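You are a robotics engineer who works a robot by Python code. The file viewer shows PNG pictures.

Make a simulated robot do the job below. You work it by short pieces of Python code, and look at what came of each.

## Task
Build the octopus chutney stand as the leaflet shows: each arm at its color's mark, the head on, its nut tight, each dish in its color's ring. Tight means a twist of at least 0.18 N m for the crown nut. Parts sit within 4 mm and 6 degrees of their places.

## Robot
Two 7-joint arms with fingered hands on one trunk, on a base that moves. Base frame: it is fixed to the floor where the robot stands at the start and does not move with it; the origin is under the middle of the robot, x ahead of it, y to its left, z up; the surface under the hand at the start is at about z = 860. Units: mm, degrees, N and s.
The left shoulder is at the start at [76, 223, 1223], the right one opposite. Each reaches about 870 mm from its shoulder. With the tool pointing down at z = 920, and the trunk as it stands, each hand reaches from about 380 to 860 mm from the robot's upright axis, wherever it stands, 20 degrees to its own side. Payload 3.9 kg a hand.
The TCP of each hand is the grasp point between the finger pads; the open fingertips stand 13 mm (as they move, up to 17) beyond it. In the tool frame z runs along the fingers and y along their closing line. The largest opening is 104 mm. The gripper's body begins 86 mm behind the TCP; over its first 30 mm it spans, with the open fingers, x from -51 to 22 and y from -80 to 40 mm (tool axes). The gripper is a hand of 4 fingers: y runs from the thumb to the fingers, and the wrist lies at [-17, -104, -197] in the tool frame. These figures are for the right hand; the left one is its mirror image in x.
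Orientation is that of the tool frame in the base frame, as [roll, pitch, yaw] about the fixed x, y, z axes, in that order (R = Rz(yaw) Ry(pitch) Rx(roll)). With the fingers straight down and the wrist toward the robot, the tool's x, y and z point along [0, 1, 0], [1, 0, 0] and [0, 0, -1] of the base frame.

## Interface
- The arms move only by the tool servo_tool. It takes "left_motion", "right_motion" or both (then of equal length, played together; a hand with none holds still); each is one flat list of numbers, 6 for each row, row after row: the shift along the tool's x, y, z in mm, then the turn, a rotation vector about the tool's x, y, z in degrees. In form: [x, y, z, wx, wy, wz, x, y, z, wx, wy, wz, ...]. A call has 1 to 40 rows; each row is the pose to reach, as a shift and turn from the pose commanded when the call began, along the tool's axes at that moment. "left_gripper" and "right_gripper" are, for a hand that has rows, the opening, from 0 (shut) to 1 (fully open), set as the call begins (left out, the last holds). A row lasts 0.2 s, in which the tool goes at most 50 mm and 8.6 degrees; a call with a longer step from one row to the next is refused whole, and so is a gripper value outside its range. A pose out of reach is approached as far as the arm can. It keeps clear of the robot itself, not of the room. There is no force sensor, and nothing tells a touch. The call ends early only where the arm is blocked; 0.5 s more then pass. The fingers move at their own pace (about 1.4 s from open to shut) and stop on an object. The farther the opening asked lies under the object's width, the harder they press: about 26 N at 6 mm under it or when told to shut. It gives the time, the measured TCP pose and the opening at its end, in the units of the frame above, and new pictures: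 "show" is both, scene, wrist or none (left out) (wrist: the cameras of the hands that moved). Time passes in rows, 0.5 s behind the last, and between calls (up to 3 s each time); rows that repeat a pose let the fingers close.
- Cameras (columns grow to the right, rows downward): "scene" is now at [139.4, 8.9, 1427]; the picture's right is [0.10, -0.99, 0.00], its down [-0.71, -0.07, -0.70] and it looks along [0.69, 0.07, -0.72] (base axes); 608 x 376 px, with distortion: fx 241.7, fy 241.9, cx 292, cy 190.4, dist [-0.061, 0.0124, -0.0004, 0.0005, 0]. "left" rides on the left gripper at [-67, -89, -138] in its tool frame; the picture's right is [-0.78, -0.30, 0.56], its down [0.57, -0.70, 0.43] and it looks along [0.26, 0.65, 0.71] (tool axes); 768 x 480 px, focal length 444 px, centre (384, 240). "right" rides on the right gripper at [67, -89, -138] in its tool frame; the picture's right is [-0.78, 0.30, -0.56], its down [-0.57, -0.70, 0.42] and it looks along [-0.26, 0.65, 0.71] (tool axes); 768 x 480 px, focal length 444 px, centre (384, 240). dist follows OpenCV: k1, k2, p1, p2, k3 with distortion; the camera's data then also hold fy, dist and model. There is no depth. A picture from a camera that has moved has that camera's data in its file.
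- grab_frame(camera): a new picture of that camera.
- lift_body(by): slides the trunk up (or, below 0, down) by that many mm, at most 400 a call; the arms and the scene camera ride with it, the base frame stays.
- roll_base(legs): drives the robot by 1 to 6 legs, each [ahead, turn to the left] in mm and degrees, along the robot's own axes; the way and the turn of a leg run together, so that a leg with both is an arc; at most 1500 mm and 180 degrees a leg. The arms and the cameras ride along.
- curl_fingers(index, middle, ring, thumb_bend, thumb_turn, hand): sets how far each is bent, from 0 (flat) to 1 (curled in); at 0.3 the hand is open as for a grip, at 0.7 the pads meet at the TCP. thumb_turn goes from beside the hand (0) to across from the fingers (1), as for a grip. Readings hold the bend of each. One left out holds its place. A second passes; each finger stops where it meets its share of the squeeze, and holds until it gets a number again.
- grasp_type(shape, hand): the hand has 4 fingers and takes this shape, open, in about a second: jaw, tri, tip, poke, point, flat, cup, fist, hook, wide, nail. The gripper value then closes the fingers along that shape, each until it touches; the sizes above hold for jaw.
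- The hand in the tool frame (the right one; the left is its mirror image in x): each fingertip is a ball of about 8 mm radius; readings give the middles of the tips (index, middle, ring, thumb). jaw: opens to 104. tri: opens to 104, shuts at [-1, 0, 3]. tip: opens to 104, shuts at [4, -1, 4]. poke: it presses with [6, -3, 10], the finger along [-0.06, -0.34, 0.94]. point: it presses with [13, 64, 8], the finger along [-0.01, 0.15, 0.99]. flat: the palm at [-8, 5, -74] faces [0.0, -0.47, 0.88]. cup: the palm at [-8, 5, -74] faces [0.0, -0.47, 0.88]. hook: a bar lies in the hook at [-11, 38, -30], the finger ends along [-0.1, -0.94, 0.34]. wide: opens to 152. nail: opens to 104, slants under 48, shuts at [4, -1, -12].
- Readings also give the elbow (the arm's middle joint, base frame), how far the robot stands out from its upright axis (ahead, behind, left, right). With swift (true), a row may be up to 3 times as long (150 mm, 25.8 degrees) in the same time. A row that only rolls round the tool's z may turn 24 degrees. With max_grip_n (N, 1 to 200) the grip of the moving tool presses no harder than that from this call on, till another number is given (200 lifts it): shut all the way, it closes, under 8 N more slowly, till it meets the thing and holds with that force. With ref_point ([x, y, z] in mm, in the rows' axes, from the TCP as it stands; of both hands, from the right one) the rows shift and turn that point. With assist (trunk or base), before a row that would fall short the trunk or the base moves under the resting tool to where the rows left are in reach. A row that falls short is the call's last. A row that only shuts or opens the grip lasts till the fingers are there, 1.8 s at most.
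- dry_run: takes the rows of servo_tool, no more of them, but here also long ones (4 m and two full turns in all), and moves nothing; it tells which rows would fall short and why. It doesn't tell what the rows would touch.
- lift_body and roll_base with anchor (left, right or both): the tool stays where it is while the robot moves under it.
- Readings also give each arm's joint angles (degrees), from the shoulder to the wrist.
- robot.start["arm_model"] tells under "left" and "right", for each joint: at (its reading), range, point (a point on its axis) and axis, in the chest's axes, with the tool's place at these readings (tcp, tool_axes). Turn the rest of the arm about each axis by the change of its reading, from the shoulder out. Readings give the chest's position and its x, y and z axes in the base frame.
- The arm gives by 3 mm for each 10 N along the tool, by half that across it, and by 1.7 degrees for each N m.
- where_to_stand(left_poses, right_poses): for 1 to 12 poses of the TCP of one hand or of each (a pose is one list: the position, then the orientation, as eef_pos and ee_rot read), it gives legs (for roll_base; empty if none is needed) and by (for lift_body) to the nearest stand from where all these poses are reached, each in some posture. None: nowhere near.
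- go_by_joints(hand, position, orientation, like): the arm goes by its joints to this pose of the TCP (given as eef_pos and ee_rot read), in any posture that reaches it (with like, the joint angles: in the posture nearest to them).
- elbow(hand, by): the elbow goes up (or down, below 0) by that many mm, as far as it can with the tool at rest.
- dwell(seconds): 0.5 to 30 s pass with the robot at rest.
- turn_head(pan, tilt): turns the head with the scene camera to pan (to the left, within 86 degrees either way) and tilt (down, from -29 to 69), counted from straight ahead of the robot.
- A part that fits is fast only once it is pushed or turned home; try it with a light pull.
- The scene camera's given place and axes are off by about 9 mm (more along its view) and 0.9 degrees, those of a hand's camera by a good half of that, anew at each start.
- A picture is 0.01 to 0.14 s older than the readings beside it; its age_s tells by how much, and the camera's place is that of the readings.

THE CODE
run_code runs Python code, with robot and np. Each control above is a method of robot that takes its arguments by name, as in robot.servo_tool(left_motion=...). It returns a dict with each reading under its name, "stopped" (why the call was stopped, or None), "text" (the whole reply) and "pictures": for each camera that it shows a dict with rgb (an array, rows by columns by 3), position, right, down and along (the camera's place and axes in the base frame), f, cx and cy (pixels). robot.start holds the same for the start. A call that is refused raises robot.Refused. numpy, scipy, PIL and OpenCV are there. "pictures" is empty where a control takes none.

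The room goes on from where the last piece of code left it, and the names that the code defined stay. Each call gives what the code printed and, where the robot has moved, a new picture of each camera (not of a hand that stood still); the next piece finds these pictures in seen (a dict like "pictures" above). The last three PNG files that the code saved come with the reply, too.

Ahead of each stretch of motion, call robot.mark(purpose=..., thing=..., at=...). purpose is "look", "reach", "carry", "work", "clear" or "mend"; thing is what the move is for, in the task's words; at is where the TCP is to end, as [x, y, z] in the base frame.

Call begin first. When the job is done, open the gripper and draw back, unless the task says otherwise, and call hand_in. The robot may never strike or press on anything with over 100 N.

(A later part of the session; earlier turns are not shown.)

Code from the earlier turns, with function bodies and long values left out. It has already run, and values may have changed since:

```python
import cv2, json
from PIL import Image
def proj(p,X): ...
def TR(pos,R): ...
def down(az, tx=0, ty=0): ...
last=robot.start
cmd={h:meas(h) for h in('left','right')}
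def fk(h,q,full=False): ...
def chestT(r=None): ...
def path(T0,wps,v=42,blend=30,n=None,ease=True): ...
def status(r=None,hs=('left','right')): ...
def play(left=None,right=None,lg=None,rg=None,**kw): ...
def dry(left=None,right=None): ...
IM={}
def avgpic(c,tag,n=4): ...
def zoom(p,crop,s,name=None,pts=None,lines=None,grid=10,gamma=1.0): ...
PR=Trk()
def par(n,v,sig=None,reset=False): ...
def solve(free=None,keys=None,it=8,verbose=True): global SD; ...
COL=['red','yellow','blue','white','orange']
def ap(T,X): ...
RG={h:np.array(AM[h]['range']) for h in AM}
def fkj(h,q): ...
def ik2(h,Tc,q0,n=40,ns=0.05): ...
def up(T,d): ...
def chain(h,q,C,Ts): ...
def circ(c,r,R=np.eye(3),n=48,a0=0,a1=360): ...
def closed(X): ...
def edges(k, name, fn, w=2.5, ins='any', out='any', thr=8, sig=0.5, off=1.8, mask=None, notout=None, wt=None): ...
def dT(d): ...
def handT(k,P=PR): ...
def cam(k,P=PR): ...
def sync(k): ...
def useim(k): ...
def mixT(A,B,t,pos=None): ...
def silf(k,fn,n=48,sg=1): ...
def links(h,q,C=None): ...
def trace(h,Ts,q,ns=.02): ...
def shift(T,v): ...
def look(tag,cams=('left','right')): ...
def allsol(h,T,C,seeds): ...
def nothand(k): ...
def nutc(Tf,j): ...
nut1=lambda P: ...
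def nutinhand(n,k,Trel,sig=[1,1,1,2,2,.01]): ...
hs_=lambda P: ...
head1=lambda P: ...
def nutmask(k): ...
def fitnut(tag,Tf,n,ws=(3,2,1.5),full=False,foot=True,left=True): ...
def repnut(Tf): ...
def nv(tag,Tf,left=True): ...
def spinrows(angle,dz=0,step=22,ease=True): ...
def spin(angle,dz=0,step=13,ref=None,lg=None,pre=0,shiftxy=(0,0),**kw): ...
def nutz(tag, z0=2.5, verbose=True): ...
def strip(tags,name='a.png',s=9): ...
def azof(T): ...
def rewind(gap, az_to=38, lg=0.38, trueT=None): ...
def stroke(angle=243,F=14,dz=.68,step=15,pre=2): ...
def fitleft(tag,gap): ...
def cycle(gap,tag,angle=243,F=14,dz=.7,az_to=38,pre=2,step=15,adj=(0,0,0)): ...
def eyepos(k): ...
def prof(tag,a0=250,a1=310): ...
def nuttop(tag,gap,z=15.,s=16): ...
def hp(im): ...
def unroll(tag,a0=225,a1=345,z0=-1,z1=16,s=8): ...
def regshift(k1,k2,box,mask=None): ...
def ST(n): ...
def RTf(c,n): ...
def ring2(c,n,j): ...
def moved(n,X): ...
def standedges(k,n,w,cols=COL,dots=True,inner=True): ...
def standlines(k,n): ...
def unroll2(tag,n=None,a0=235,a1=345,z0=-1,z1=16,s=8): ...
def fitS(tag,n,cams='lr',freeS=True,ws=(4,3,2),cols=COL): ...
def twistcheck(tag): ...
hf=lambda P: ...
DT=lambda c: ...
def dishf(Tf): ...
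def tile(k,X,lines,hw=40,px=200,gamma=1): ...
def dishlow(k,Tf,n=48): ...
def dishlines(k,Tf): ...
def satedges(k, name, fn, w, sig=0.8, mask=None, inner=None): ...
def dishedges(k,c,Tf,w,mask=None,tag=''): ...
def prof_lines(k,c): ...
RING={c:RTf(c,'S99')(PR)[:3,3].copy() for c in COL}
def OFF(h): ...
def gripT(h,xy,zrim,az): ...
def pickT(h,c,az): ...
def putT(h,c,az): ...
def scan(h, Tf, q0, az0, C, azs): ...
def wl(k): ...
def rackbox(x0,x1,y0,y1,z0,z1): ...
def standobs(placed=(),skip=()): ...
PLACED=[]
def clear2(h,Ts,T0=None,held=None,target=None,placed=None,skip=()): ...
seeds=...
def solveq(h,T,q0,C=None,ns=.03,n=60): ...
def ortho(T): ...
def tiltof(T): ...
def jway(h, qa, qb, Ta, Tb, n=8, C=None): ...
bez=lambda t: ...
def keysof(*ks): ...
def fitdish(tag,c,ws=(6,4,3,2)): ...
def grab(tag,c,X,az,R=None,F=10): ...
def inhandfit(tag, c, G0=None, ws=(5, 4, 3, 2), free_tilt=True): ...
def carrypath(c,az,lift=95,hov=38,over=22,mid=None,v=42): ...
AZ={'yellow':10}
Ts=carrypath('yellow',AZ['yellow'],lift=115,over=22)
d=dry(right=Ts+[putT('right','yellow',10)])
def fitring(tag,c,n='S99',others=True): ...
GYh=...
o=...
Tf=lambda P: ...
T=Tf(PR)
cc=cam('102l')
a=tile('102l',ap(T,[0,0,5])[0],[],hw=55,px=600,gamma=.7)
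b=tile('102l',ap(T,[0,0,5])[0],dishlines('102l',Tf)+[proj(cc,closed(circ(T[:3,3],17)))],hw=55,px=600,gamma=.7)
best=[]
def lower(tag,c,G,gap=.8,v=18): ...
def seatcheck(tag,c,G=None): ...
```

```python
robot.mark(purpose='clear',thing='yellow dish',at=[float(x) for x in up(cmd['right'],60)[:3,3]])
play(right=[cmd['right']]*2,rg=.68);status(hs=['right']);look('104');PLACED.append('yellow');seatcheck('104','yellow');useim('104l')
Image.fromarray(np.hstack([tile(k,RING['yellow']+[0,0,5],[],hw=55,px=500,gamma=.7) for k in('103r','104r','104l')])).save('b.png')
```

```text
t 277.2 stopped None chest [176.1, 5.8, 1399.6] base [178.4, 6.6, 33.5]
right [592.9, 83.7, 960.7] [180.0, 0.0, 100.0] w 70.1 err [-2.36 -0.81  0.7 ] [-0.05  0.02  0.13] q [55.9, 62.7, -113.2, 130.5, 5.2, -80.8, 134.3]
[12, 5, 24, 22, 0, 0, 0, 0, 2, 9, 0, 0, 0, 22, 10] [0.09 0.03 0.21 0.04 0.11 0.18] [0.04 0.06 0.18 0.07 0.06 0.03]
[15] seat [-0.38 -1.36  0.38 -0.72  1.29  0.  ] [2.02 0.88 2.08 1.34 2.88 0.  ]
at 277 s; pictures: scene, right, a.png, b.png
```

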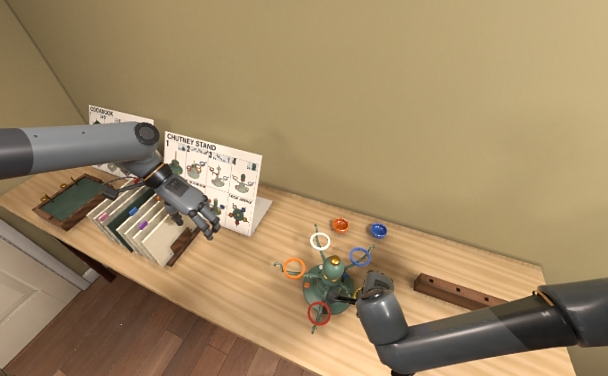

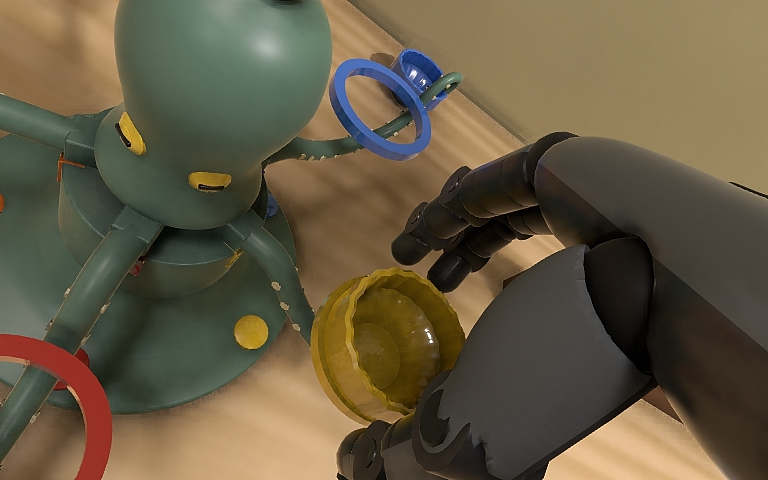

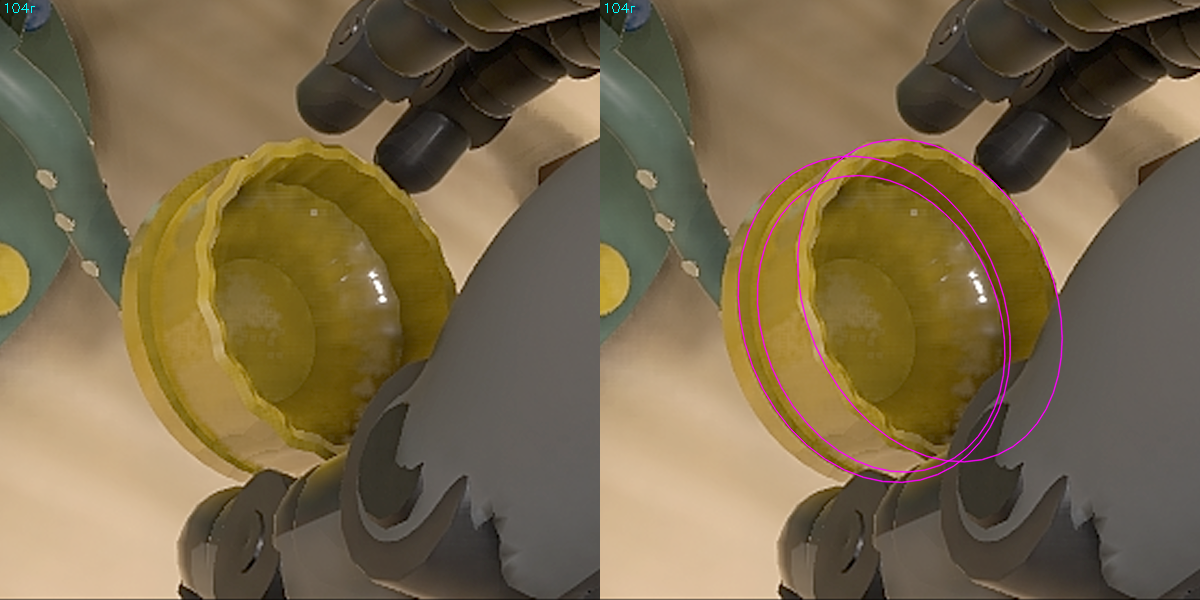

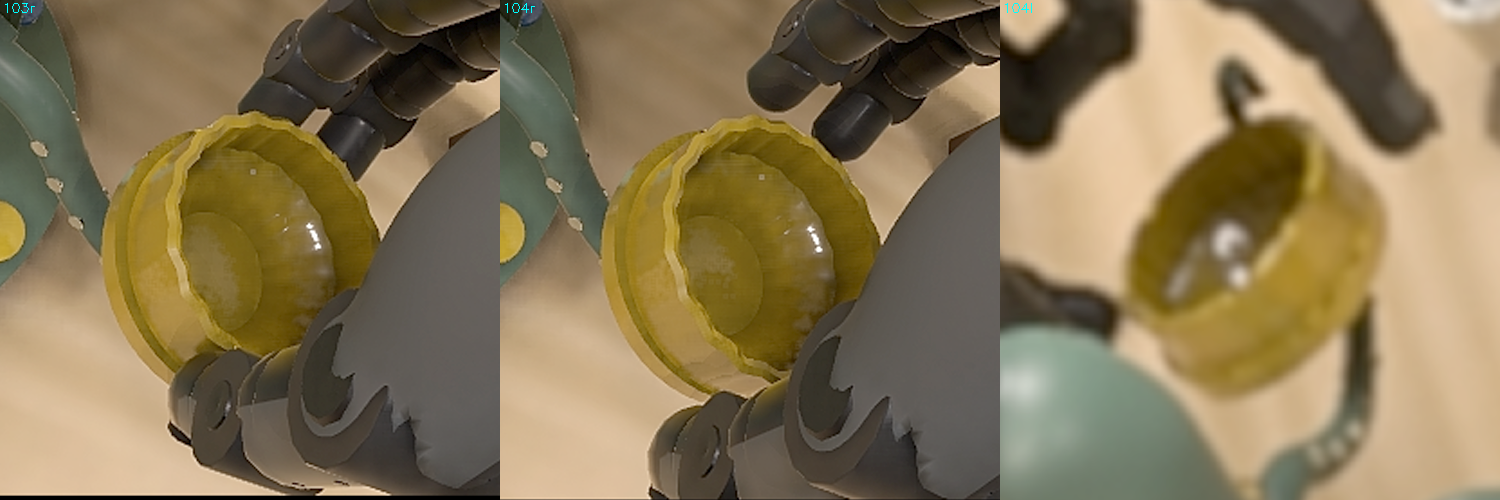

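```python
def reachpath(c,az,rise=75,hov=62,over=25,mid=None,v=44,H=None):
    T0=cmd['right'];H=up(pickT('right',c,az),hov) if H is None else H;A=up(T0,rise);B=up(H,over)
    return path(T0,[A]+(mid or [])+[B,H],v=v,blend=35)+[H]
def check(Ts,Tend=None,**kw):
    TT=Ts+([Tend] if Tend is not None else [])
    print(len(Ts),'clear',clear2('right',TT,**kw));o=trace('right',TT,np.array(last['right_joint angles']));print(o[0].T[:2],o[1].round())
    d=dry(right=TT);print(d['text'][:400] if not d['text'].startswith('every row') else 'in reach');return d['text'].startswith('every row')
AZ['red']=65;Ts=reachpath('red',65,rise=70);ok=check(Ts,pickT('right','red',65),target='red')
```

```text
15 clear [[  9  26  50  59  64  83 110 119 129 146 170 199 227 237 237 223]
 [153 160 152 136 129 129 131 134 138 143 149 155 160 158 158 142]
 [300 300 304 311 318 324 331 339 347 356 362 368 374 377 377 377]]
[[  0   0   4   8   0   0   0   0  87 115 115 154 187 206 205 184]
 [ 10   3   0   0   1   6  13   2   0   0   0   0   0   0   0   0]] [ -14.   98.  -57.   80. -159.  -39.  172.]
in reach
at 277 s; pictures: scene
```

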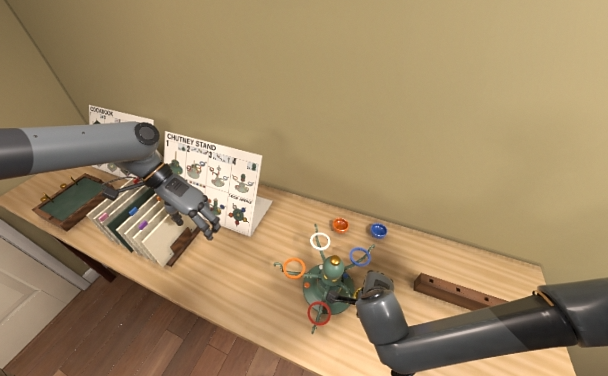

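```python
qR=np.array(last['right_joint angles']);sync('104r')
def showW(W):print([(np.round(T[:3,3]).astype(int).tolist(),round(azof(T)),round(tiltof(T))) for T in W])
for az in(20,45,65,90):
    H=up(pickT('right','red',az),62)
    print(az,[(round(m),q.round().astype(int).tolist()) for m,q in allsol('right',H,chestT(),[qR]+seeds[1:])[:4]])
A=up(cmd['right'],45);qa=solveq('right',A,qR,ns=0)[0];print(qa.round())
for az,seed in((65,[5,95,-85,95,0,35,60]),(45,[5,95,-85,100,0,25,80])):
    H=up(pickT('right','red',az),62);qh,e,m=solveq('right',H,seed,ns=0);print(qh.round(),e,m);showW(jway('right',qa,qh,A,H))
```

```text
sync right [-1.55 -0.65  0.23] [ 0.    0.07 -0.11]
20 [(26, [-17, 115, -68, 118, 115, 34, -8]), (19, [-3, 112, -84, 97, -97, -33, -153])]
45 [(34, [-3, 112, -86, 110, 75, 37, 5]), (29, [-1, 111, -80, 90, -129, -38, -143])]
65 [(37, [-13, 110, -77, 100, 50, 43, 12]), (20, [-46, 40, 33, 78, -77, 67, 82]), (14, [4, 108, -80, 86, -150, -44, -140])]
90 [(41, [-13, 106, -74, 87, 22, 52, 16]), (17, [-49, 63, 12, 72, -53, 67, 57]), (8, [-56, 90, 5, 85, 156, -52, -121])]
[  59.   67. -111.  138.    9.  -84.  132.]
[-14. 110. -76. 100.  50.  43.  12.] 3.8657704262548816e-13 37.34181521889947
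[([580, 39, 947], 16, 14), ([566, -10, 905], 24, 25), ([557, -63, 877], 33, 31), ([557, -119, 863], 41, 33), ([565, -180, 862], 48, 30), ([584, -244, 875], 53, 24), ([612, -307, 903], 58, 13), ([647, -366, 950], 65, 0)]
[-24. 112. -65. 109.  77.  38.   4.] 6.022452254347028e-13 34.51617226916373
[([567, 32, 946], 15, 17), ([540, -19, 907], 21, 30), ([522, -68, 885], 29, 38), ([518, -118, 875], 36, 41), ([530, -172, 874], 40, 38), ([557, -233, 884], 40, 30), ([598, -300, 908], 41, 17), ([647, -366, 950], 45, 0)]
at 277 s; pictures: none, as the robot has not moved
```

```python
from scipy.optimize import least_squares
def optpath(h,qa,qb,Tdes,wp=.25,wt=.6,wy=.05,C=None):
    # Tdes: wished poses between the two ends (exclusive)
    C=chestT() if C is None else C;n=len(Tdes);lo,hi=RG[h].T;Ci=np.linalg.inv(C);Td=[Ci@T for T in Tdes]
    x0=np.array([qa+(qb-qa)*(i+1)/(n+1) for i in range(n)])
    def f(x):
        Q=np.vstack([qa,x.reshape(n,7),qb]);r=[np.diff(Q,axis=0).ravel(),np.diff(Q,2,axis=0).ravel()*1.5]
        for q,T in zip(Q[1:-1],Td):
            p,R,_,_=fkj(h,q);e=np.degrees(cv2.Rodrigues(R@T[:3,:3].T)[0].ravel())
            r+=[(p-T[:3,3])*[wp,wp,wp*3],e*[wt,wt,wy],np.maximum(0,18-np.minimum(q-lo,hi-q))*1.]
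        return np.concatenate(r)
    s=least_squares(f,x0.ravel(),max_nfev=25);Q=s.x.reshape(n,7);return [ortho(C@fk(h,q)) for q in Q],Q
H=up(pickT('right','red',65),62);qh=solveq('right',H,[-5,105,-80,100,45,43,15],ns=0)[0];A=up(cmd['right'],40);qa=solveq('right',A,qR,ns=0)[0]
n=7;Td=[mixT(A,H,(i+1)/(n+1)) for i in range(n)];Td=[shift(T,np.array([50,0,22])*np.sin(np.pi*(i+1)/(n+1))+[0,0,10]) for i,T in enumerate(Td)]
W,Q=optpath('right',qa,qh,Td);showW(W);print(Q.round())
Ts=path(cmd['right'],[A]+W+[H],v=44,blend=22)+[H];ok=check(Ts,pickT('right','red',65),target='red')
G=pickT('right','red',65);P_=putT('right','red',106);print(dry(right=Ts+[G,up(G,90),up(P_,70),P_])['text'][:500])
```

```text
[([641, 46, 1007], 16, 5), ([671, -9, 1009], 25, 8), ([685, -71, 1008], 35, 11), ([688, -133, 1005], 44, 12), ([685, -192, 998], 52, 12), ([679, -250, 987], 59, 9), ([669, -307, 971], 63, 5)]
[[  54.   82. -105.  137.   11.  -65.  116.]
 [  48.   95.  -99.  136.   13.  -47.  100.]
 [  41.  106.  -95.  133.   17.  -29.   85.]
 [  32.  113.  -91.  129.   23.  -12.   69.]
 [  23.  117.  -88.  123.   29.    4.   54.]
 [  13.  117.  -86.  116.   35.   18.   40.]
 [   3.  115.  -84.  108.   42.   31.   26.]]
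15 clear [[  8  20  30  45  79 119 136 151 154 163 178 197 216 231 237 223]
 [154 142 111  88  77  77  78  83  89  99 110 124 141 153 158 142]
 [302 283 261 250 248 250 256 265 277 292 310 331 354 371 377 377]]
[[ 0  0  0  0  0  0  0  0  0  0  0  0  0  0  0  0]
 [10  6  7  8  9 12 14 18 23 28 31 33 35 37 37 42]] [  12.   98. -105.   90.   54.   44.    8.]
in reach
every row is in reach
right fingertips at the last pose, as now bent (base frame): [[472.0, 200.0, 943.0], [493.0, 206.0, 943.0], [526.0, 164.0, 1002.0], [507.0, 120.0, 945.0]]
at 277 s; pictures: scene
```

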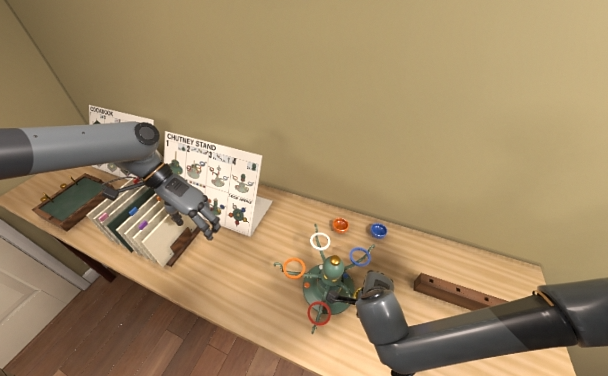

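```python
robot.mark(purpose='reach',thing='red dish',at=[float(x) for x in pickT('right','red',65)[:3,3]])
play(right=Ts);status(hs=['right']);look('105');avgpic('scene','105');X=fitdish('105','red',ws=(12,8,6,4,3,2))
```

```text
t 282.8 stopped None chest [176.2, 5.7, 1400.1] base [178.4, 6.7, 33.5]
right [649.1, -365.1, 950.0] [-180.0, 0.2, 155.5] w 70.2 err [2.13 0.55 0.5 ] [-0.08 -0.18  0.5 ] q [-44.6, 35.1, 38.5, 100.8, 89.7, -71.4, -76.0]
[22, 0] dish [ 646.52 -370.59  861.06] vs prior [-0.26 -3.38] hand-cmd [ 1.75  0.65 -0.14]
at 283 s; pictures: scene, right, a.png
```

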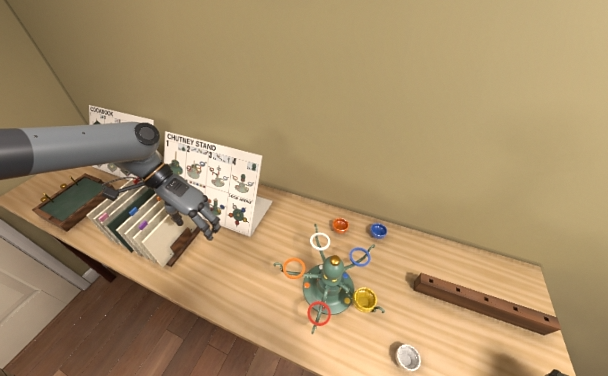

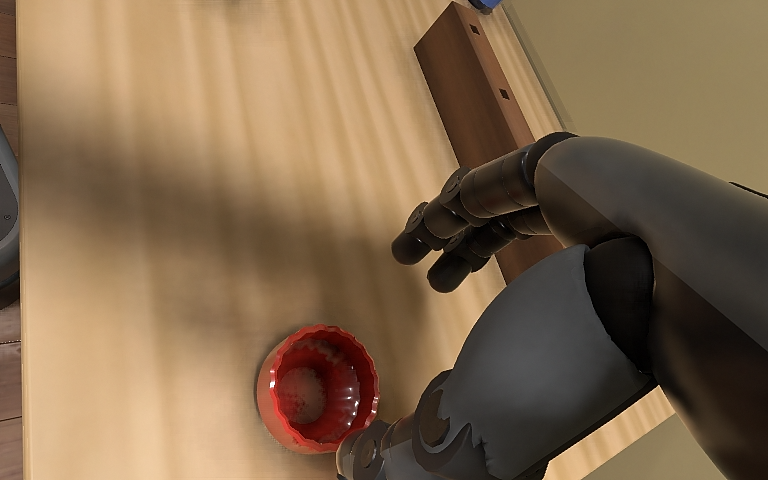

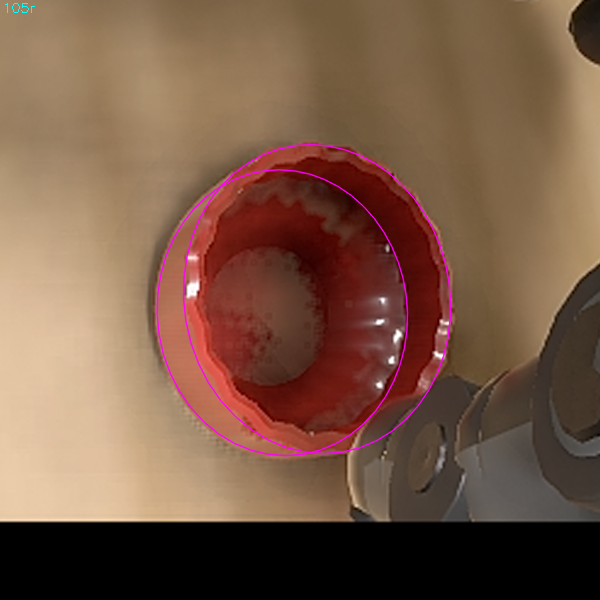

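```python
qR=np.array(last['right_joint angles']);print(links('right',qR).round(),last['right_elbow'])
G=gripT('right',X[:2],861+29.3,65);P_=putT('right','red',106)
Ts=path(G,[up(G,85),shift(mixT(up(G,85),up(P_,60),.6),[25,0,0]),up(P_,58),up(P_,38)],v=42,blend=40)
q=qR
for T in [G]+Ts+[P_]:
    q,e,m=ik2('right',np.linalg.inv(chestT())@T,q,n=14,ns=.02);print(round(e),round(m),q.round(),links('right',q)[1].round(),links('right',q)[3].round())
print(dry(right=[G]+Ts+[P_])['text'][:500])
```

```text
[[ 345. -148. 1406.]
 [ 292. -379. 1238.]
 [ 397. -408. 1209.]
 [ 627. -417. 1183.]
 [ 621. -466. 1147.]
 [ 635. -436. 1103.]
 [ 650. -364.  950.]] [293.3, -378.8, 1236.9]
0 27 [-39.  33.  34.  90.  87. -69. -83.] [ 308. -363. 1213.] [ 632. -423. 1121.]
0 26 [-40.  32.  37.  94.  86. -71. -81.] [ 301. -364. 1216.] [ 629. -423. 1141.]
0 23 [-43.  32.  41. 101.  87. -75. -76.] [ 289. -368. 1225.] [ 624. -419. 1181.]
0 22 [-44.  30.  41. 109.  85. -77. -72.] [ 276. -364. 1225.] [ 616. -391. 1206.]
0 22 [-44.  27.  39. 116.  82. -77. -70.] [ 266. -355. 1218.] [ 608. -352. 1209.]
0 22 [-44.  25.  35. 122.  78. -78. -67.] [ 260. -347. 1212.] [ 600. -313. 1211.]
0 17 [-44.  24.  31. 127.  74. -78. -65.] [ 256. -340. 1206.] [ 592. -274. 1213.]
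0 13 [-43.  23.  26. 131.  70. -78. -62.] [ 257. -334. 1201.] [ 584. -236. 1215.]
0 10 [-42.  23.  20. 134.  66. -77. -59.] [ 261. -330. 1196.] [ 576. -198. 1216.]
0 7 [-40.  24.  14. 137.  61. -77. -55.] [ 270. -327. 1189.] [ 568. -161. 1218.]
0 5 [-38.  25.   7. 139.  56. -77. -51.] [ 283. -324. 1182.] [ 558. -124. 1219.]
0 4 [-35.  26.  -1. 140.  51. -76. -47.] [ 297. -319. 1175.] [ 546.  -89. 1220.]
0 4 [-31.  26.  -8. 140.  46. -76. -43.] [ 312. -312. 1167.] [ 531.  -54. 1220.]
0 4 [-26.  27. -16. 140.  42. -77. -39.] [ 331. -300. 1157.] [ 517.  -20. 1220.]
0 6 [-21.  26. -23. 138.  38. -77. -36.] [ 351. -283. 1146.] [ 504.   14. 1221.]
0 8 [-15.  25. -30. 136.  35. -78. -32.] [ 372. -261. 1135.] [ 492.   48. 1221.]
0 12 [-11.  24. -34. 132.  33. -77. -30.] [ 386. -243. 1129.] [ 483.   74. 1215.]
0 14 [-10.  24. -35. 130.  33. -75. -31.] [ 388. -245. 1130.] [ 482.   76. 1202.]
0 19 [-11.  25. -37. 125.  33. -69. -33.] [ 386. -248. 1131.] [ 483.   78. 1165.]
every row is in reach
right fingertips at the last pose, as now bent (base frame): [[472.0, 200.0, 943.0], [493.0, 206.0, 943.0], [526.0, 164.0, 1002.0], [507.0, 120.0, 945.0]]
at 283 s; pictures: scene
```

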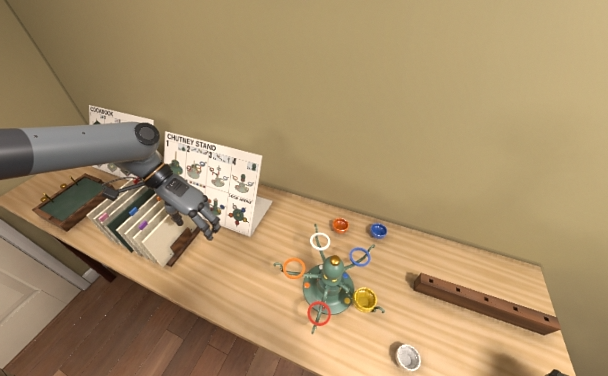

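```python
PR['D_red'][:2]=X[:2]
grab('105','red',X,65);look('106',cams=('right',));GRh=inhandfit('106','red')
AZ['red']=106;T0=cmd['right'];H=up(putT('right','red',106),38)
mid=TR([625,-130,1000],down(85))
Ts=path(T0,[up(T0,80),mid,TR([530,70,1012],down(102)),up(H,20),H],v=42,blend=38)+[H]
ok=check(Ts,putT('right','red',106),held='red');print(np.array([T[:3,3] for T in Ts]).round().astype(int).T)
```

```text
sync right [ 1.75  0.65 -0.14] [-0.14 -0.16  0.46]
[226 143 376]
t 285.4 stopped None chest [176.2, 5.7, 1400.1] base [178.4, 6.7, 33.5]
right [647.7, -366.9, 887.1] [-179.9, 0.1, 155.1] w 49.0 err [ 1.    2.12 -0.4 ] [-0.13 -0.05  0.1 ] q [-39.1, 33.6, 33.5, 90.5, 87.4, -68.1, -82.6]
[[9.5, 32.8, 4.4], [-11.3, 31.6, 4.6], [-30.0, -6.9, -59.1], [-0.1, -34.0, 3.5]] [0.51, 0.51, 0.99, 0.52, 1.0]
[12, 0] in hand [-0.3  -1.55  0.58 -0.16  0.13 -0.  ] [0.74 0.92 0.99 1.72 0.96 0.  ] rim centre [-0.73 -0.03 -3.38]
18 clear [[227 234 219 185 154 128 110  94  85  56  35  30  31  33  45  33  25  25   1]
 [145 154 165 161 156 152 149 148 150 155 163 179 201 227 255 280 290 290 276]
 [378 378 372 364 357 350 343 339 341 346 354 362 370 375 375 375 376 376 376]]
[[ 0  0  0  0  0  0  0  0  0  0  0  0  0  0  0  0  0  0  0]
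 [26 23 22 22 23 19 15 12  8  5  4  3  3  5  8 11 13 13 19]] [ -9.  28. -38. 125.  34. -67. -31.]
in reach
[[ 647  646  644  640  636  632  629  622  607  590  572  554  537  521  506  496  495  495]
 [-369 -366 -334 -293 -253 -212 -171 -131  -93  -56  -18   19   56   94  132  160  162  162]
 [ 908  949  972  978  983  989  994  999 1002 1004 1007 1009 1011 1010 1008 1000  986  986]]
at 285 s; pictures: scene, right, a.png
```

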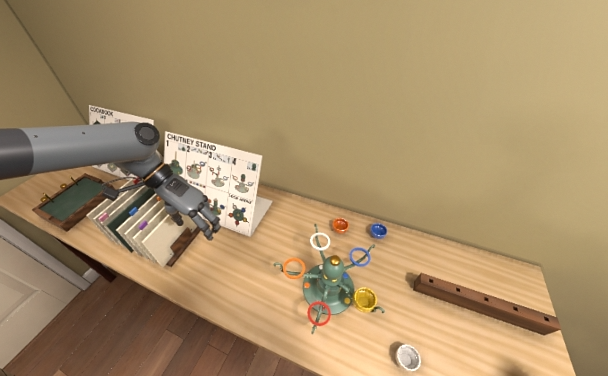

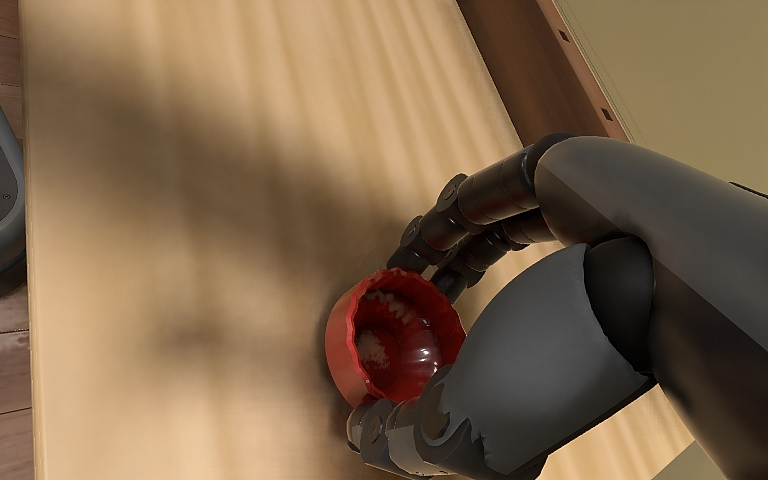

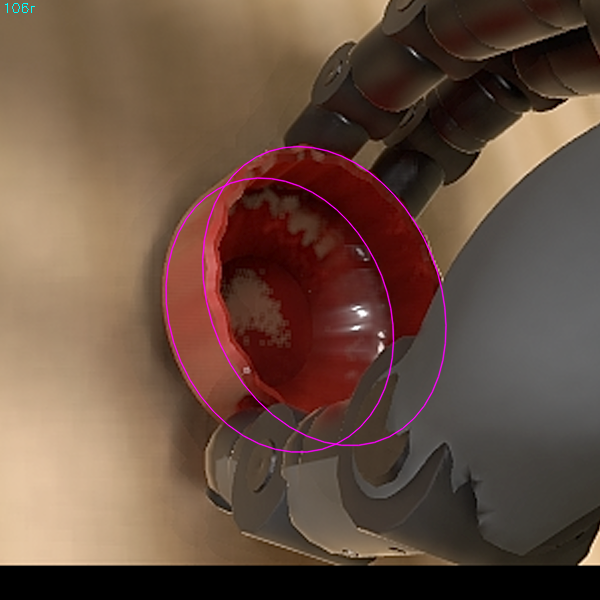

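```python
def hoverlook(tag,c):
    look(tag,cams=('right',));fitring(tag,c);G=inhandfit(tag,c);k=tag+'r';Tf=lambda P:handT(k)@G
    print('shoulder - ring',(ap(Tf(PR),[0,0,13.8])[0]-RING[c]).round(2))
    zoom(IM[k],(0,0,768,480),1.6,'a.png',lines=standlines(k,'S99')+dishlines(k,Tf),grid=0,gamma=.8);return G
robot.mark(purpose='carry',thing='red dish',at=[float(x) for x in putT('right','red',106)[:3,3]])
play(right=Ts);status(hs=['right']);GRh=hoverlook('107','red')
```

```text
t 289.4 stopped None chest [176.5, 5.5, 1399.0] base [178.4, 6.7, 33.5]
right [496.5, 163.3, 986.7] [-179.8, -0.2, -164.0] w 48.6 err [1.35 1.01 0.23] [-0.25  0.14  0.  ] q [-8.0, 28.2, -36.9, 130.7, 34.6, -73.0, -27.1]
[0, 0, 7, 0, 2, 5, 0, 0, 0, 0, 0, 0, 4] [-0.53  0.04 -0.84  0.04  0.02  0.07] [0.47 0.39 0.38 0.09 0.08 0.1 ]
[15, 0] in hand [-0.62 -1.52  0.64  0.16 -0.08 -0.  ] [0.74 0.92 0.99 1.71 0.88 0.  ] rim centre [-1.16  0.11 -3.44]
shoulder - ring [ 2.04  3.1  39.88]
at 289 s; pictures: scene, right, a.png
```

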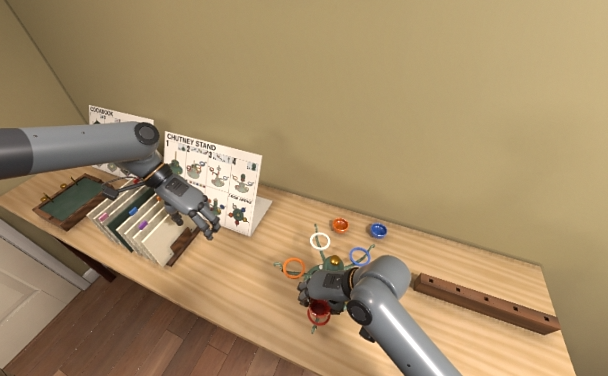

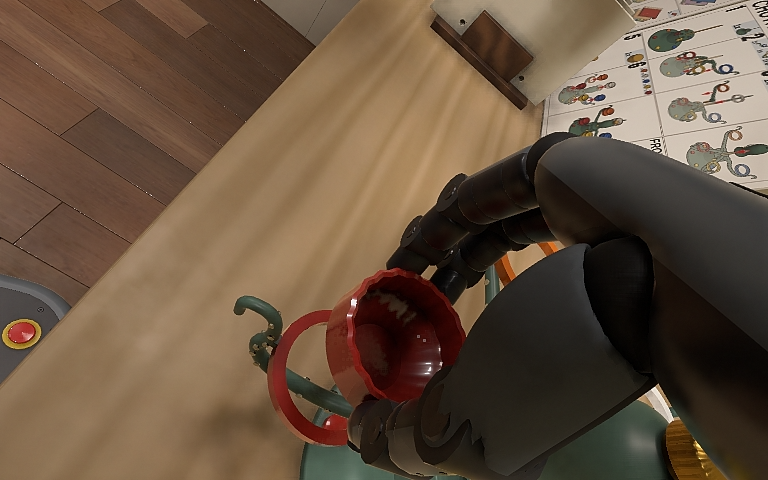

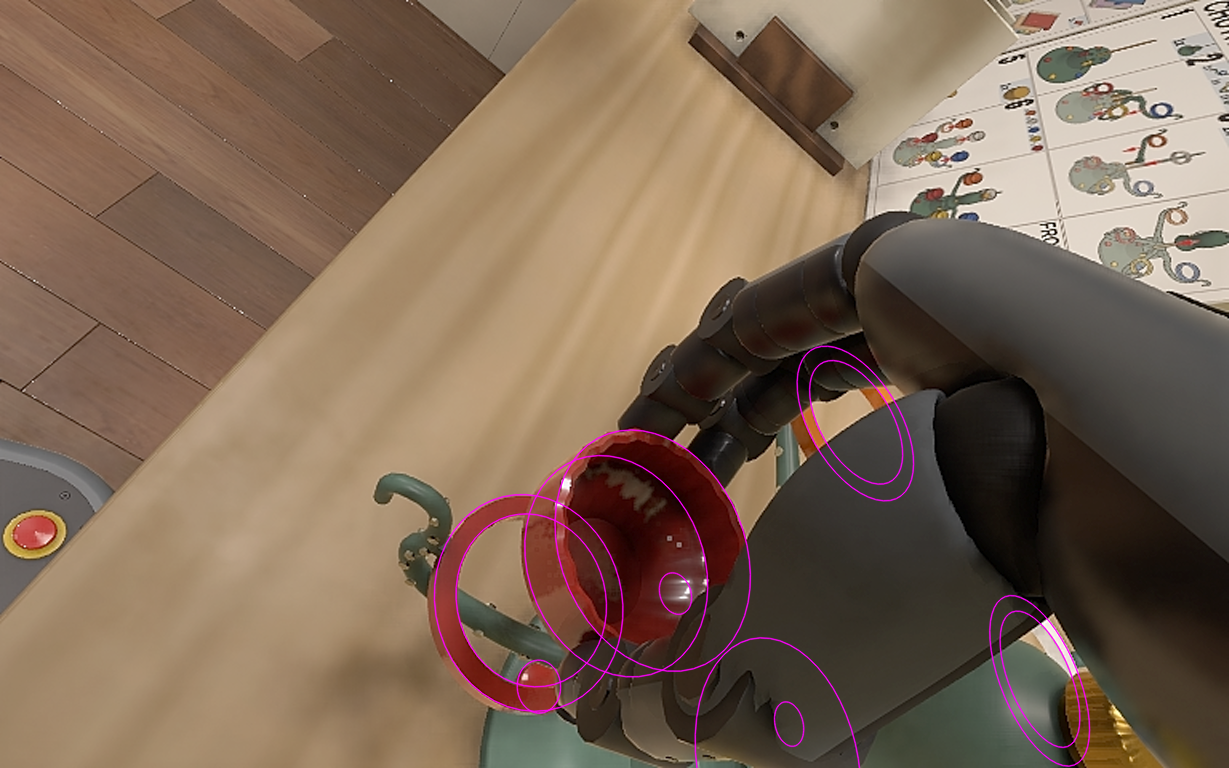

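```python
def fitown(tag,c,G):
    k=tag+'r';Tf=lambda P:handT(k)@G;M=np.zeros((480,768),np.uint8);cv2.fillConvexPoly(M,cv2.convexHull(np.vstack(dishlines(k,Tf)).astype(np.int32)),1);M=cv2.dilate(M,np.ones((9,9)));nh=nothand(k)
    m=lambda e,X:(M[np.clip(e[:,1].round().astype(int),0,479),np.clip(e[:,0].round().astype(int),0,767)]==0)&(nh(e,X) if c!='white' else True)
    for w in(4,3,2):
        o=[edges(k,'Rr%d'%j+c,silf(k,ring2(c,'S99',j),72,1-2*j),w,sig=.6,off=1.5,mask=m,**(dict(ins=c,notout=c) if c!='white' else dict(thr=14))) for j in(0,1)]
        solve(free=['e_'+k],keys=keysof(k),it=3,verbose=False)
    print('own ring',o,PR['e_'+k].round(2),'shoulder - ring',(ap(handT(k)@G,[0,0,13.8])[0]-RING[c]).round(2))
fitown('107','red',GRh)
lower('107','red',GRh);look('108');seatcheck('108','red',GRh);useim('108l')
Image.fromarray(tile('108l',RING['red']+[0,0,5],[],hw=55,px=600,gamma=.7)).save('b.png')
```

```text
own ring [13, 28] [-0.1   0.21 -0.86 -0.02  0.04  0.12] shoulder - ring [ 1.57  3.15 39.9 ]
sync right [1.41 1.52 1.27] [-0.22  0.13 -0.27]
move [ -1.57  -3.15 -39.1 ]
t 290.3 stopped None chest [176.7, 6.9, 1399.2] base [178.4, 6.7, 33.5]
right [494.2, 161.4, 949.7] [-179.8, -0.2, -164.3] w 48.6 err [-0.79  0.74  1.06] [-0.03  0.01 -0.03] q [-9.6, 28.4, -38.2, 125.4, 34.1, -67.0, -30.3]
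[[9.5, 32.8, 4.4], [-11.3, 31.6, 4.6], [-30.0, -5.1, -64.3], [-0.1, -34.0, 3.5]]
Traceback (most recent call last):
  File "code226", line 9, in <module>
    lower('107','red',GRh);look('108');seatcheck('108','red',GRh);useim('108l')
                                       ~~~~~~~~~^^^^^^^^^^^^^^^^^
  File "code217", line 6, in seatcheck
    fitring(tag,c);k=tag+'r'
    ~~~~~~~^^^^^^^
  File "code215", line 8, in fitring
    o=standedges(k,n,w,cols=[x for x in COL if x not in PLACED and x!=c]);solve(free=['e_'+k],keys=keysof(k),it=3,verbose=False)
                                                                          ~~~~~^^^^^^^^^^^^^^^^^^^^^^^^^^^^^^^^^^^^^^^^^^^^^^^^^
  File "code8", line 58, in solve
    if np.abs(dx).max()<.01:break
       ~~~~~~~~~~~~~~^^
ValueError: zero-size array to reduction operation maximum which has no identity
at 290 s; pictures: scene, right
```

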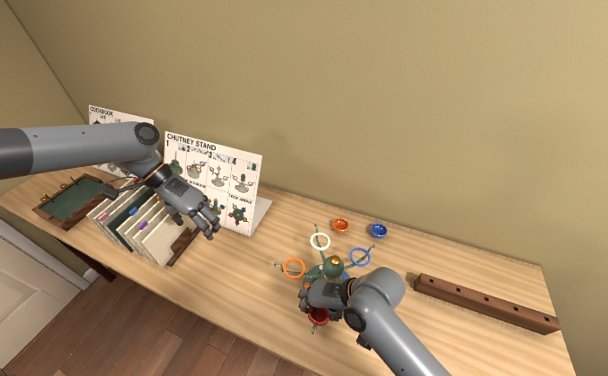

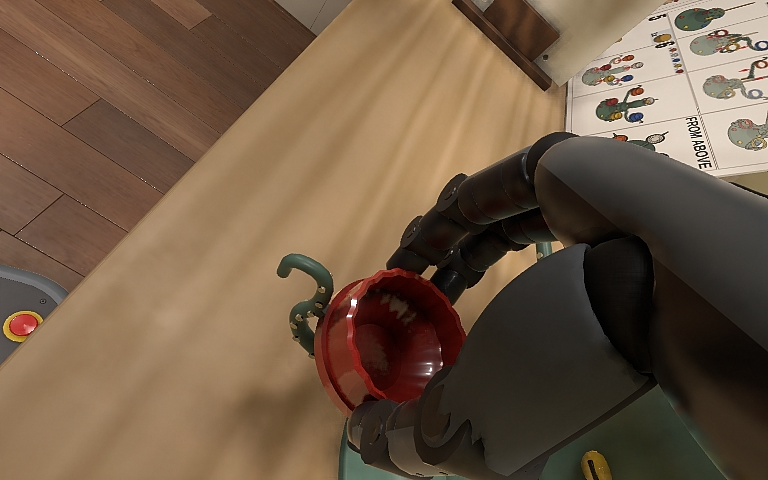

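```python
_solve=solve
def solve(free=None,keys=None,it=8,verbose=True):
    if keys is not None and len(keys)==0:return
    try:return _solve(free=free,keys=keys,it=it,verbose=verbose)
    except ValueError:PR.used=None
GRh=inhandfit('108','red');fitown('108','red',GRh);useim('108l')
Tf=lambda P:handT('108r')@GRh
Image.fromarray(np.hstack([tile('108r',RING['red']+[0,0,5],[],hw=55,px=500,gamma=.7),tile('108r',RING['red']+[0,0,5],dishlines('108r',Tf)+[proj(cam('108r'),closed(circ(RING['red'],30.4)))],hw=55,px=500,gamma=.7),tile('108l',RING['red']+[0,0,5],[],hw=55,px=500,gamma=.7)])).save('a.png')
# next reach: the white dish
qR=np.array(last['right_joint angles'])
for az in(105,120,135,150):
    q=qR
    for nm,T in(('up',up(cmd['right'],70)),('hov',up(pickT('right','white',az),62)),('pick',pickT('right','white',az)),('lift',up(pickT('right','white',az),120)),('mid',TR([690,110,1040],down((az+140)/2))),('hov',up(putT('right','white',140),45)),('put',putT('right','white',140))):
        res,q=chain('right',q,chestT(),[T]);print(az,nm,res,q.round()) if nm in('hov','pick','put','lift') else None
```

```text
[14, 7] in hand [ 0.42 -1.06  1.5  -3.76  1.9  -0.  ] [0.53 0.86 0.8  1.05 0.97 0.  ] rim centre [ 0.89 -2.37 -4.22]
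own ring [0, 0] [-0. -0.  0. -0.  0. -0.] shoulder - ring [-1.3  -1.48  2.47]
105 hov [(0, 12)] [-39.  59.  -4. 132.  76. -53. -60.]
105 pick [(0, 22)] [-32.  57. -15. 122.  75. -47. -64.]
105 lift [(0, 4)] [-45.  63.   7. 140.  82. -55. -55.]
105 hov [(0, 40)] [ 47.  34. -48.  84.  90. -75. -64.]
105 put [(0, 44)] [ 46.  32. -51.  78.  89. -71. -68.]
120 hov [(0, 15)] [-33.  63.  -6. 129.  84. -60. -72.]
120 pick [(0, 24)] [-26.  60. -18. 120.  82. -55. -77.]
120 lift [(0, 7)] [-39.  71.   4. 137.  92. -59. -68.]
120 hov [(0, 40)] [ 47.  35. -49.  84.  90. -75. -64.]
120 put [(0, 44)] [ 46.  32. -52.  78.  90. -71. -68.]
135 hov [(0, 17)] [-25.  66. -11. 127.  88. -67. -82.]
135 pick [(0, 27)] [-18.  63. -23. 117.  86. -62. -87.]
135 lift [(0, 10)] [-30.  78.  -2. 134.  99. -63. -79.]
135 hov [(0, 41)] [ 48.  35. -50.  84.  91. -74. -64.]
135 put [(0, 44)] [ 47.  32. -52.  78.  90. -71. -68.]
150 hov [(0, 19)] [-17.  69. -18. 125.  91. -73. -92.]
150 pick [(0, 29)] [-10.  65. -30. 115.  87. -68. -96.]
150 lift [(0, 12)] [-18.  82. -12. 132. 103. -69. -89.]
150 hov [(0, 42)] [ 48.  36. -50.  84.  92. -73. -64.]
150 put [(0, 45)] [ 47.  32. -53.  78.  91. -70. -68.]
at 290 s; pictures: a.png
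```

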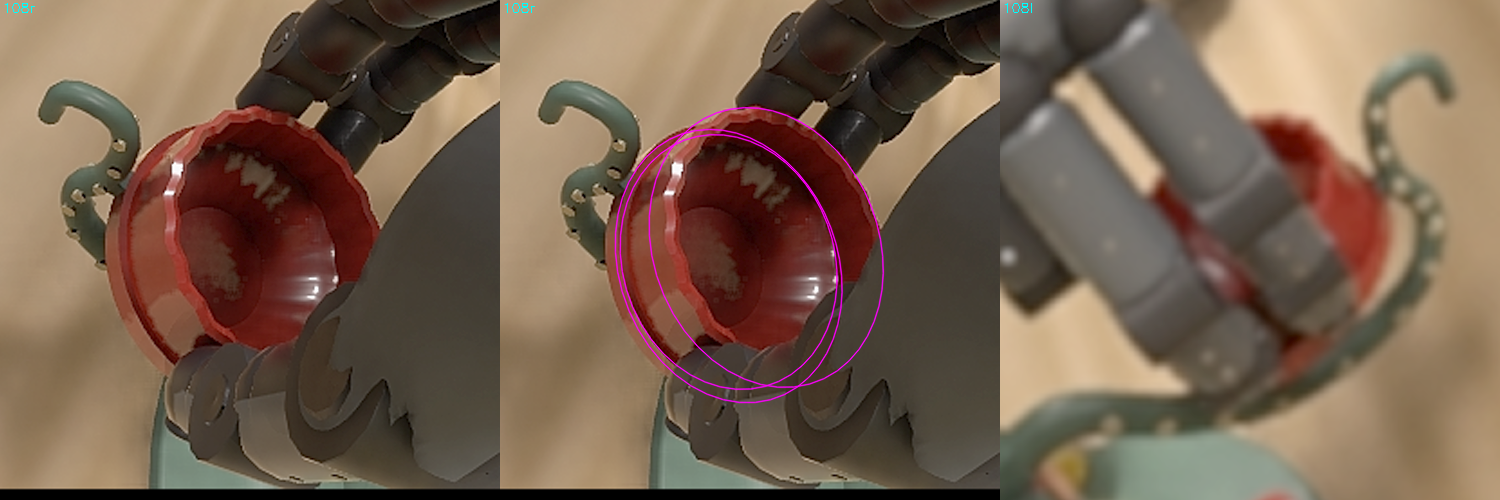

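```python
robot.mark(purpose='clear',thing='red dish',at=[float(x) for x in up(cmd['right'],60)[:3,3]])
play(right=[cmd['right']]*2,rg=.68);status(hs=['right']);look('109');PLACED.append('red');seatcheck('109','red')
AZ['white']=135;Ts=reachpath('white',135,rise=72,over=30);ok=check(Ts,pickT('right','white',135),target='white');print(np.array([T[:3,3] for T in Ts]).round().astype(int).T)
```

```text
t 291.9 stopped None chest [176.7, 6.8, 1399.1] base [178.4, 6.7, 33.5]
right [494.4, 161.3, 949.2] [-179.8, -0.2, -164.3] w 69.8 err [-0.59  0.64  0.56] [-0.03  0.01 -0.03] q [-9.5, 28.4, -38.2, 125.4, 34.1, -67.0, -30.3]
Traceback (most recent call last):
  File "code228", line 2, in <module>
    play(right=[cmd['right']]*2,rg=.68);status(hs=['right']);look('109');PLACED.append('red');seatcheck('109','red')
                                                                                              ~~~~~~~~~^^^^^^^^^^^^^
  File "code217", line 6, in seatcheck
    fitring(tag,c);k=tag+'r'
    ~~~~~~~^^^^^^^
  File "code215", line 9, in fitring
    print(o,PR['e_'+k].round(2),SD['e_'+k].round(2));return o
                                ~~^^^^^^^^
KeyError: 'e_109r'
at 292 s; pictures: scene, right
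```

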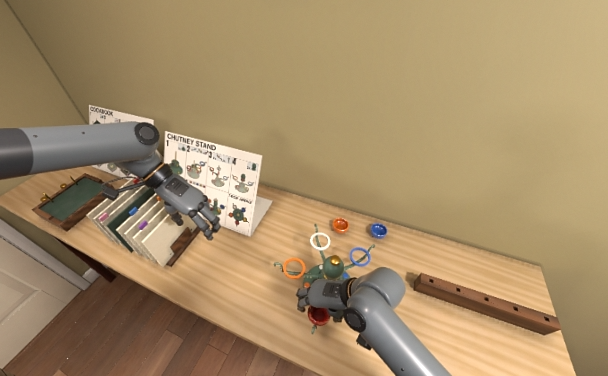

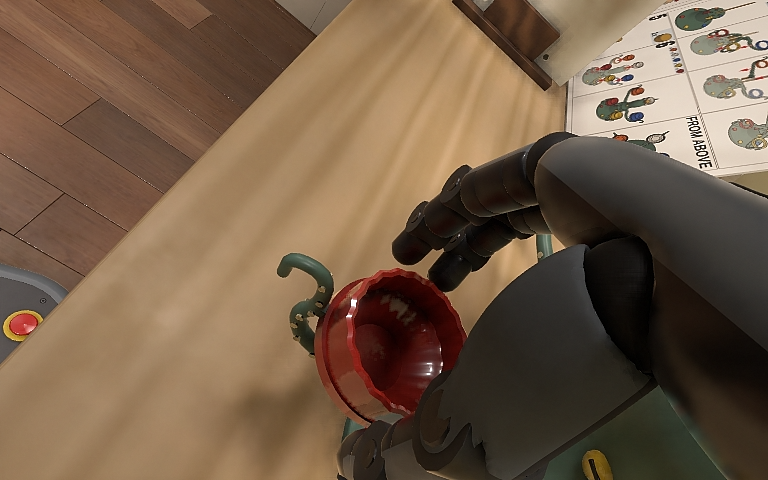

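```python
def fitring(tag,c,n='S99'):
    k=tag+'r';useim(k)
    for w in(5,3.5,2.5,2):
        o=standedges(k,n,w,cols=[x for x in COL if x not in PLACED and x!=c]);solve(free=['e_'+k],keys=keysof(k),it=3,verbose=False)
    print(o,PR['e_'+k].round(2));return o
seatcheck('109','red')
AZ['white']=135;Ts=reachpath('white',135,rise=75,over=50);ok=check(Ts,pickT('right','white',135),target='white');print(np.array([T[:3,3] for T in Ts]).round().astype(int).T)
```

```text
[0, 0, 0, 0, 0, 0, 0, 0, 0, 0, 0, 0, 0] [0. 0. 0. 0. 0. 0.]
[14] seat [-0.38  0.52  0.04  3.74  0.37  0.  ] [0.72 2.04 1.98 2.73 1.45 0.  ]
11 clear [[  8  24  48  53  56  60  63  66  70  62  62  43]
 [276 282 266 240 219 202 192 185 176 173 173 154]
 [376 375 368 360 352 344 337 331 329 329 329 329]]
[[ 0  0  0  0  0  0  0  0  0  0  0  0]
 [15  9  5  4  4  5  7 11 15 17 17 27]] [-21.  58. -19. 117.  82. -67. -88.]
in reach
[[ 495  496  506  517  527  538  549  559  561  561  561]
 [ 161  157  123   85   47    9  -29  -64  -72  -72  -72]
 [ 969 1008 1020 1016 1012 1008 1004  991  963  950  950]]
at 292 s; pictures: scene, a.png
```

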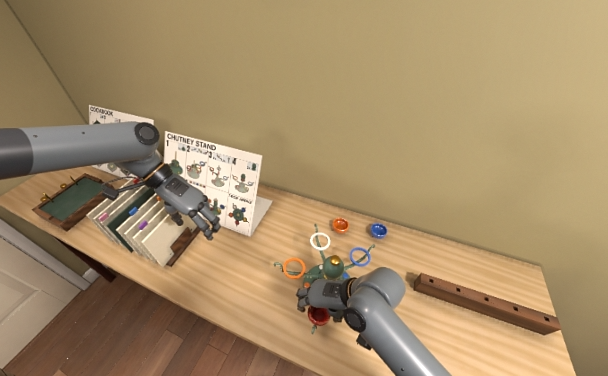

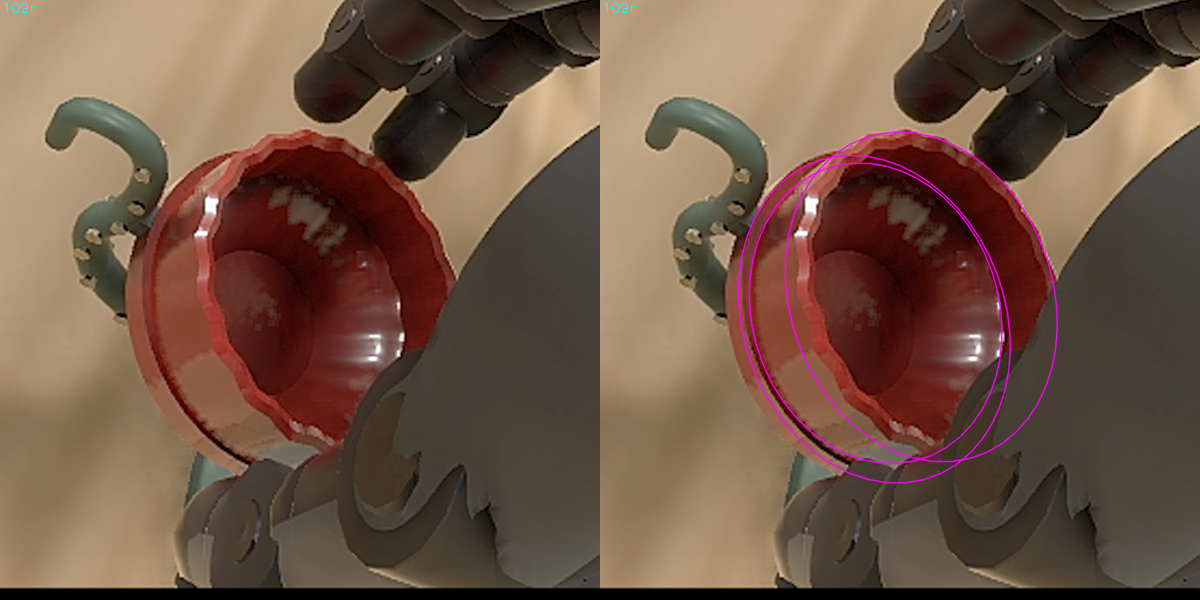

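```python
robot.mark(purpose='reach',thing='white dish',at=[float(x) for x in pickT('right','white',135)[:3,3]])
play(right=Ts);status(hs=['right']);look('110');avgpic('scene','110');X=fitdish('110','white')
useim('110l')
for w in(4,3,2):
    o=standedges('110l','S99',w,cols=['orange','blue']);solve(free=['e_110l'],keys=keysof('110l'),it=3,verbose=False)
SEAT=lambda c:(lambda P:TR(RING[c]-[0,0,13.8],np.eye(3)))
Image.fromarray(np.vstack([np.hstack([tile('110l',RING[c]+[0,0,5],L,hw=50,px=450,gamma=.7) for L in([],dishlines('110l',SEAT(c)))]) for c in('red','yellow')])).save('b.png')
```

```text
t 294.4 stopped None chest [176.3, 5.9, 1399.8] base [178.4, 6.7, 33.5]
right [562.7, -75.1, 947.8] [-179.9, 0.1, -134.8] w 70.2 err [ 1.38 -2.76 -1.7 ] [ 0.   -0.14  0.2 ] q [-26.9, 50.1, -4.2, 125.9, 79.5, -80.9, -84.4]
[31, 12] dish [561.68 -74.09 861.58] vs prior [-1.05 -1.04] hand-cmd [ 1.94 -2.35 -2.02]
at 294 s; pictures: scene, right, a.png, b.png
```

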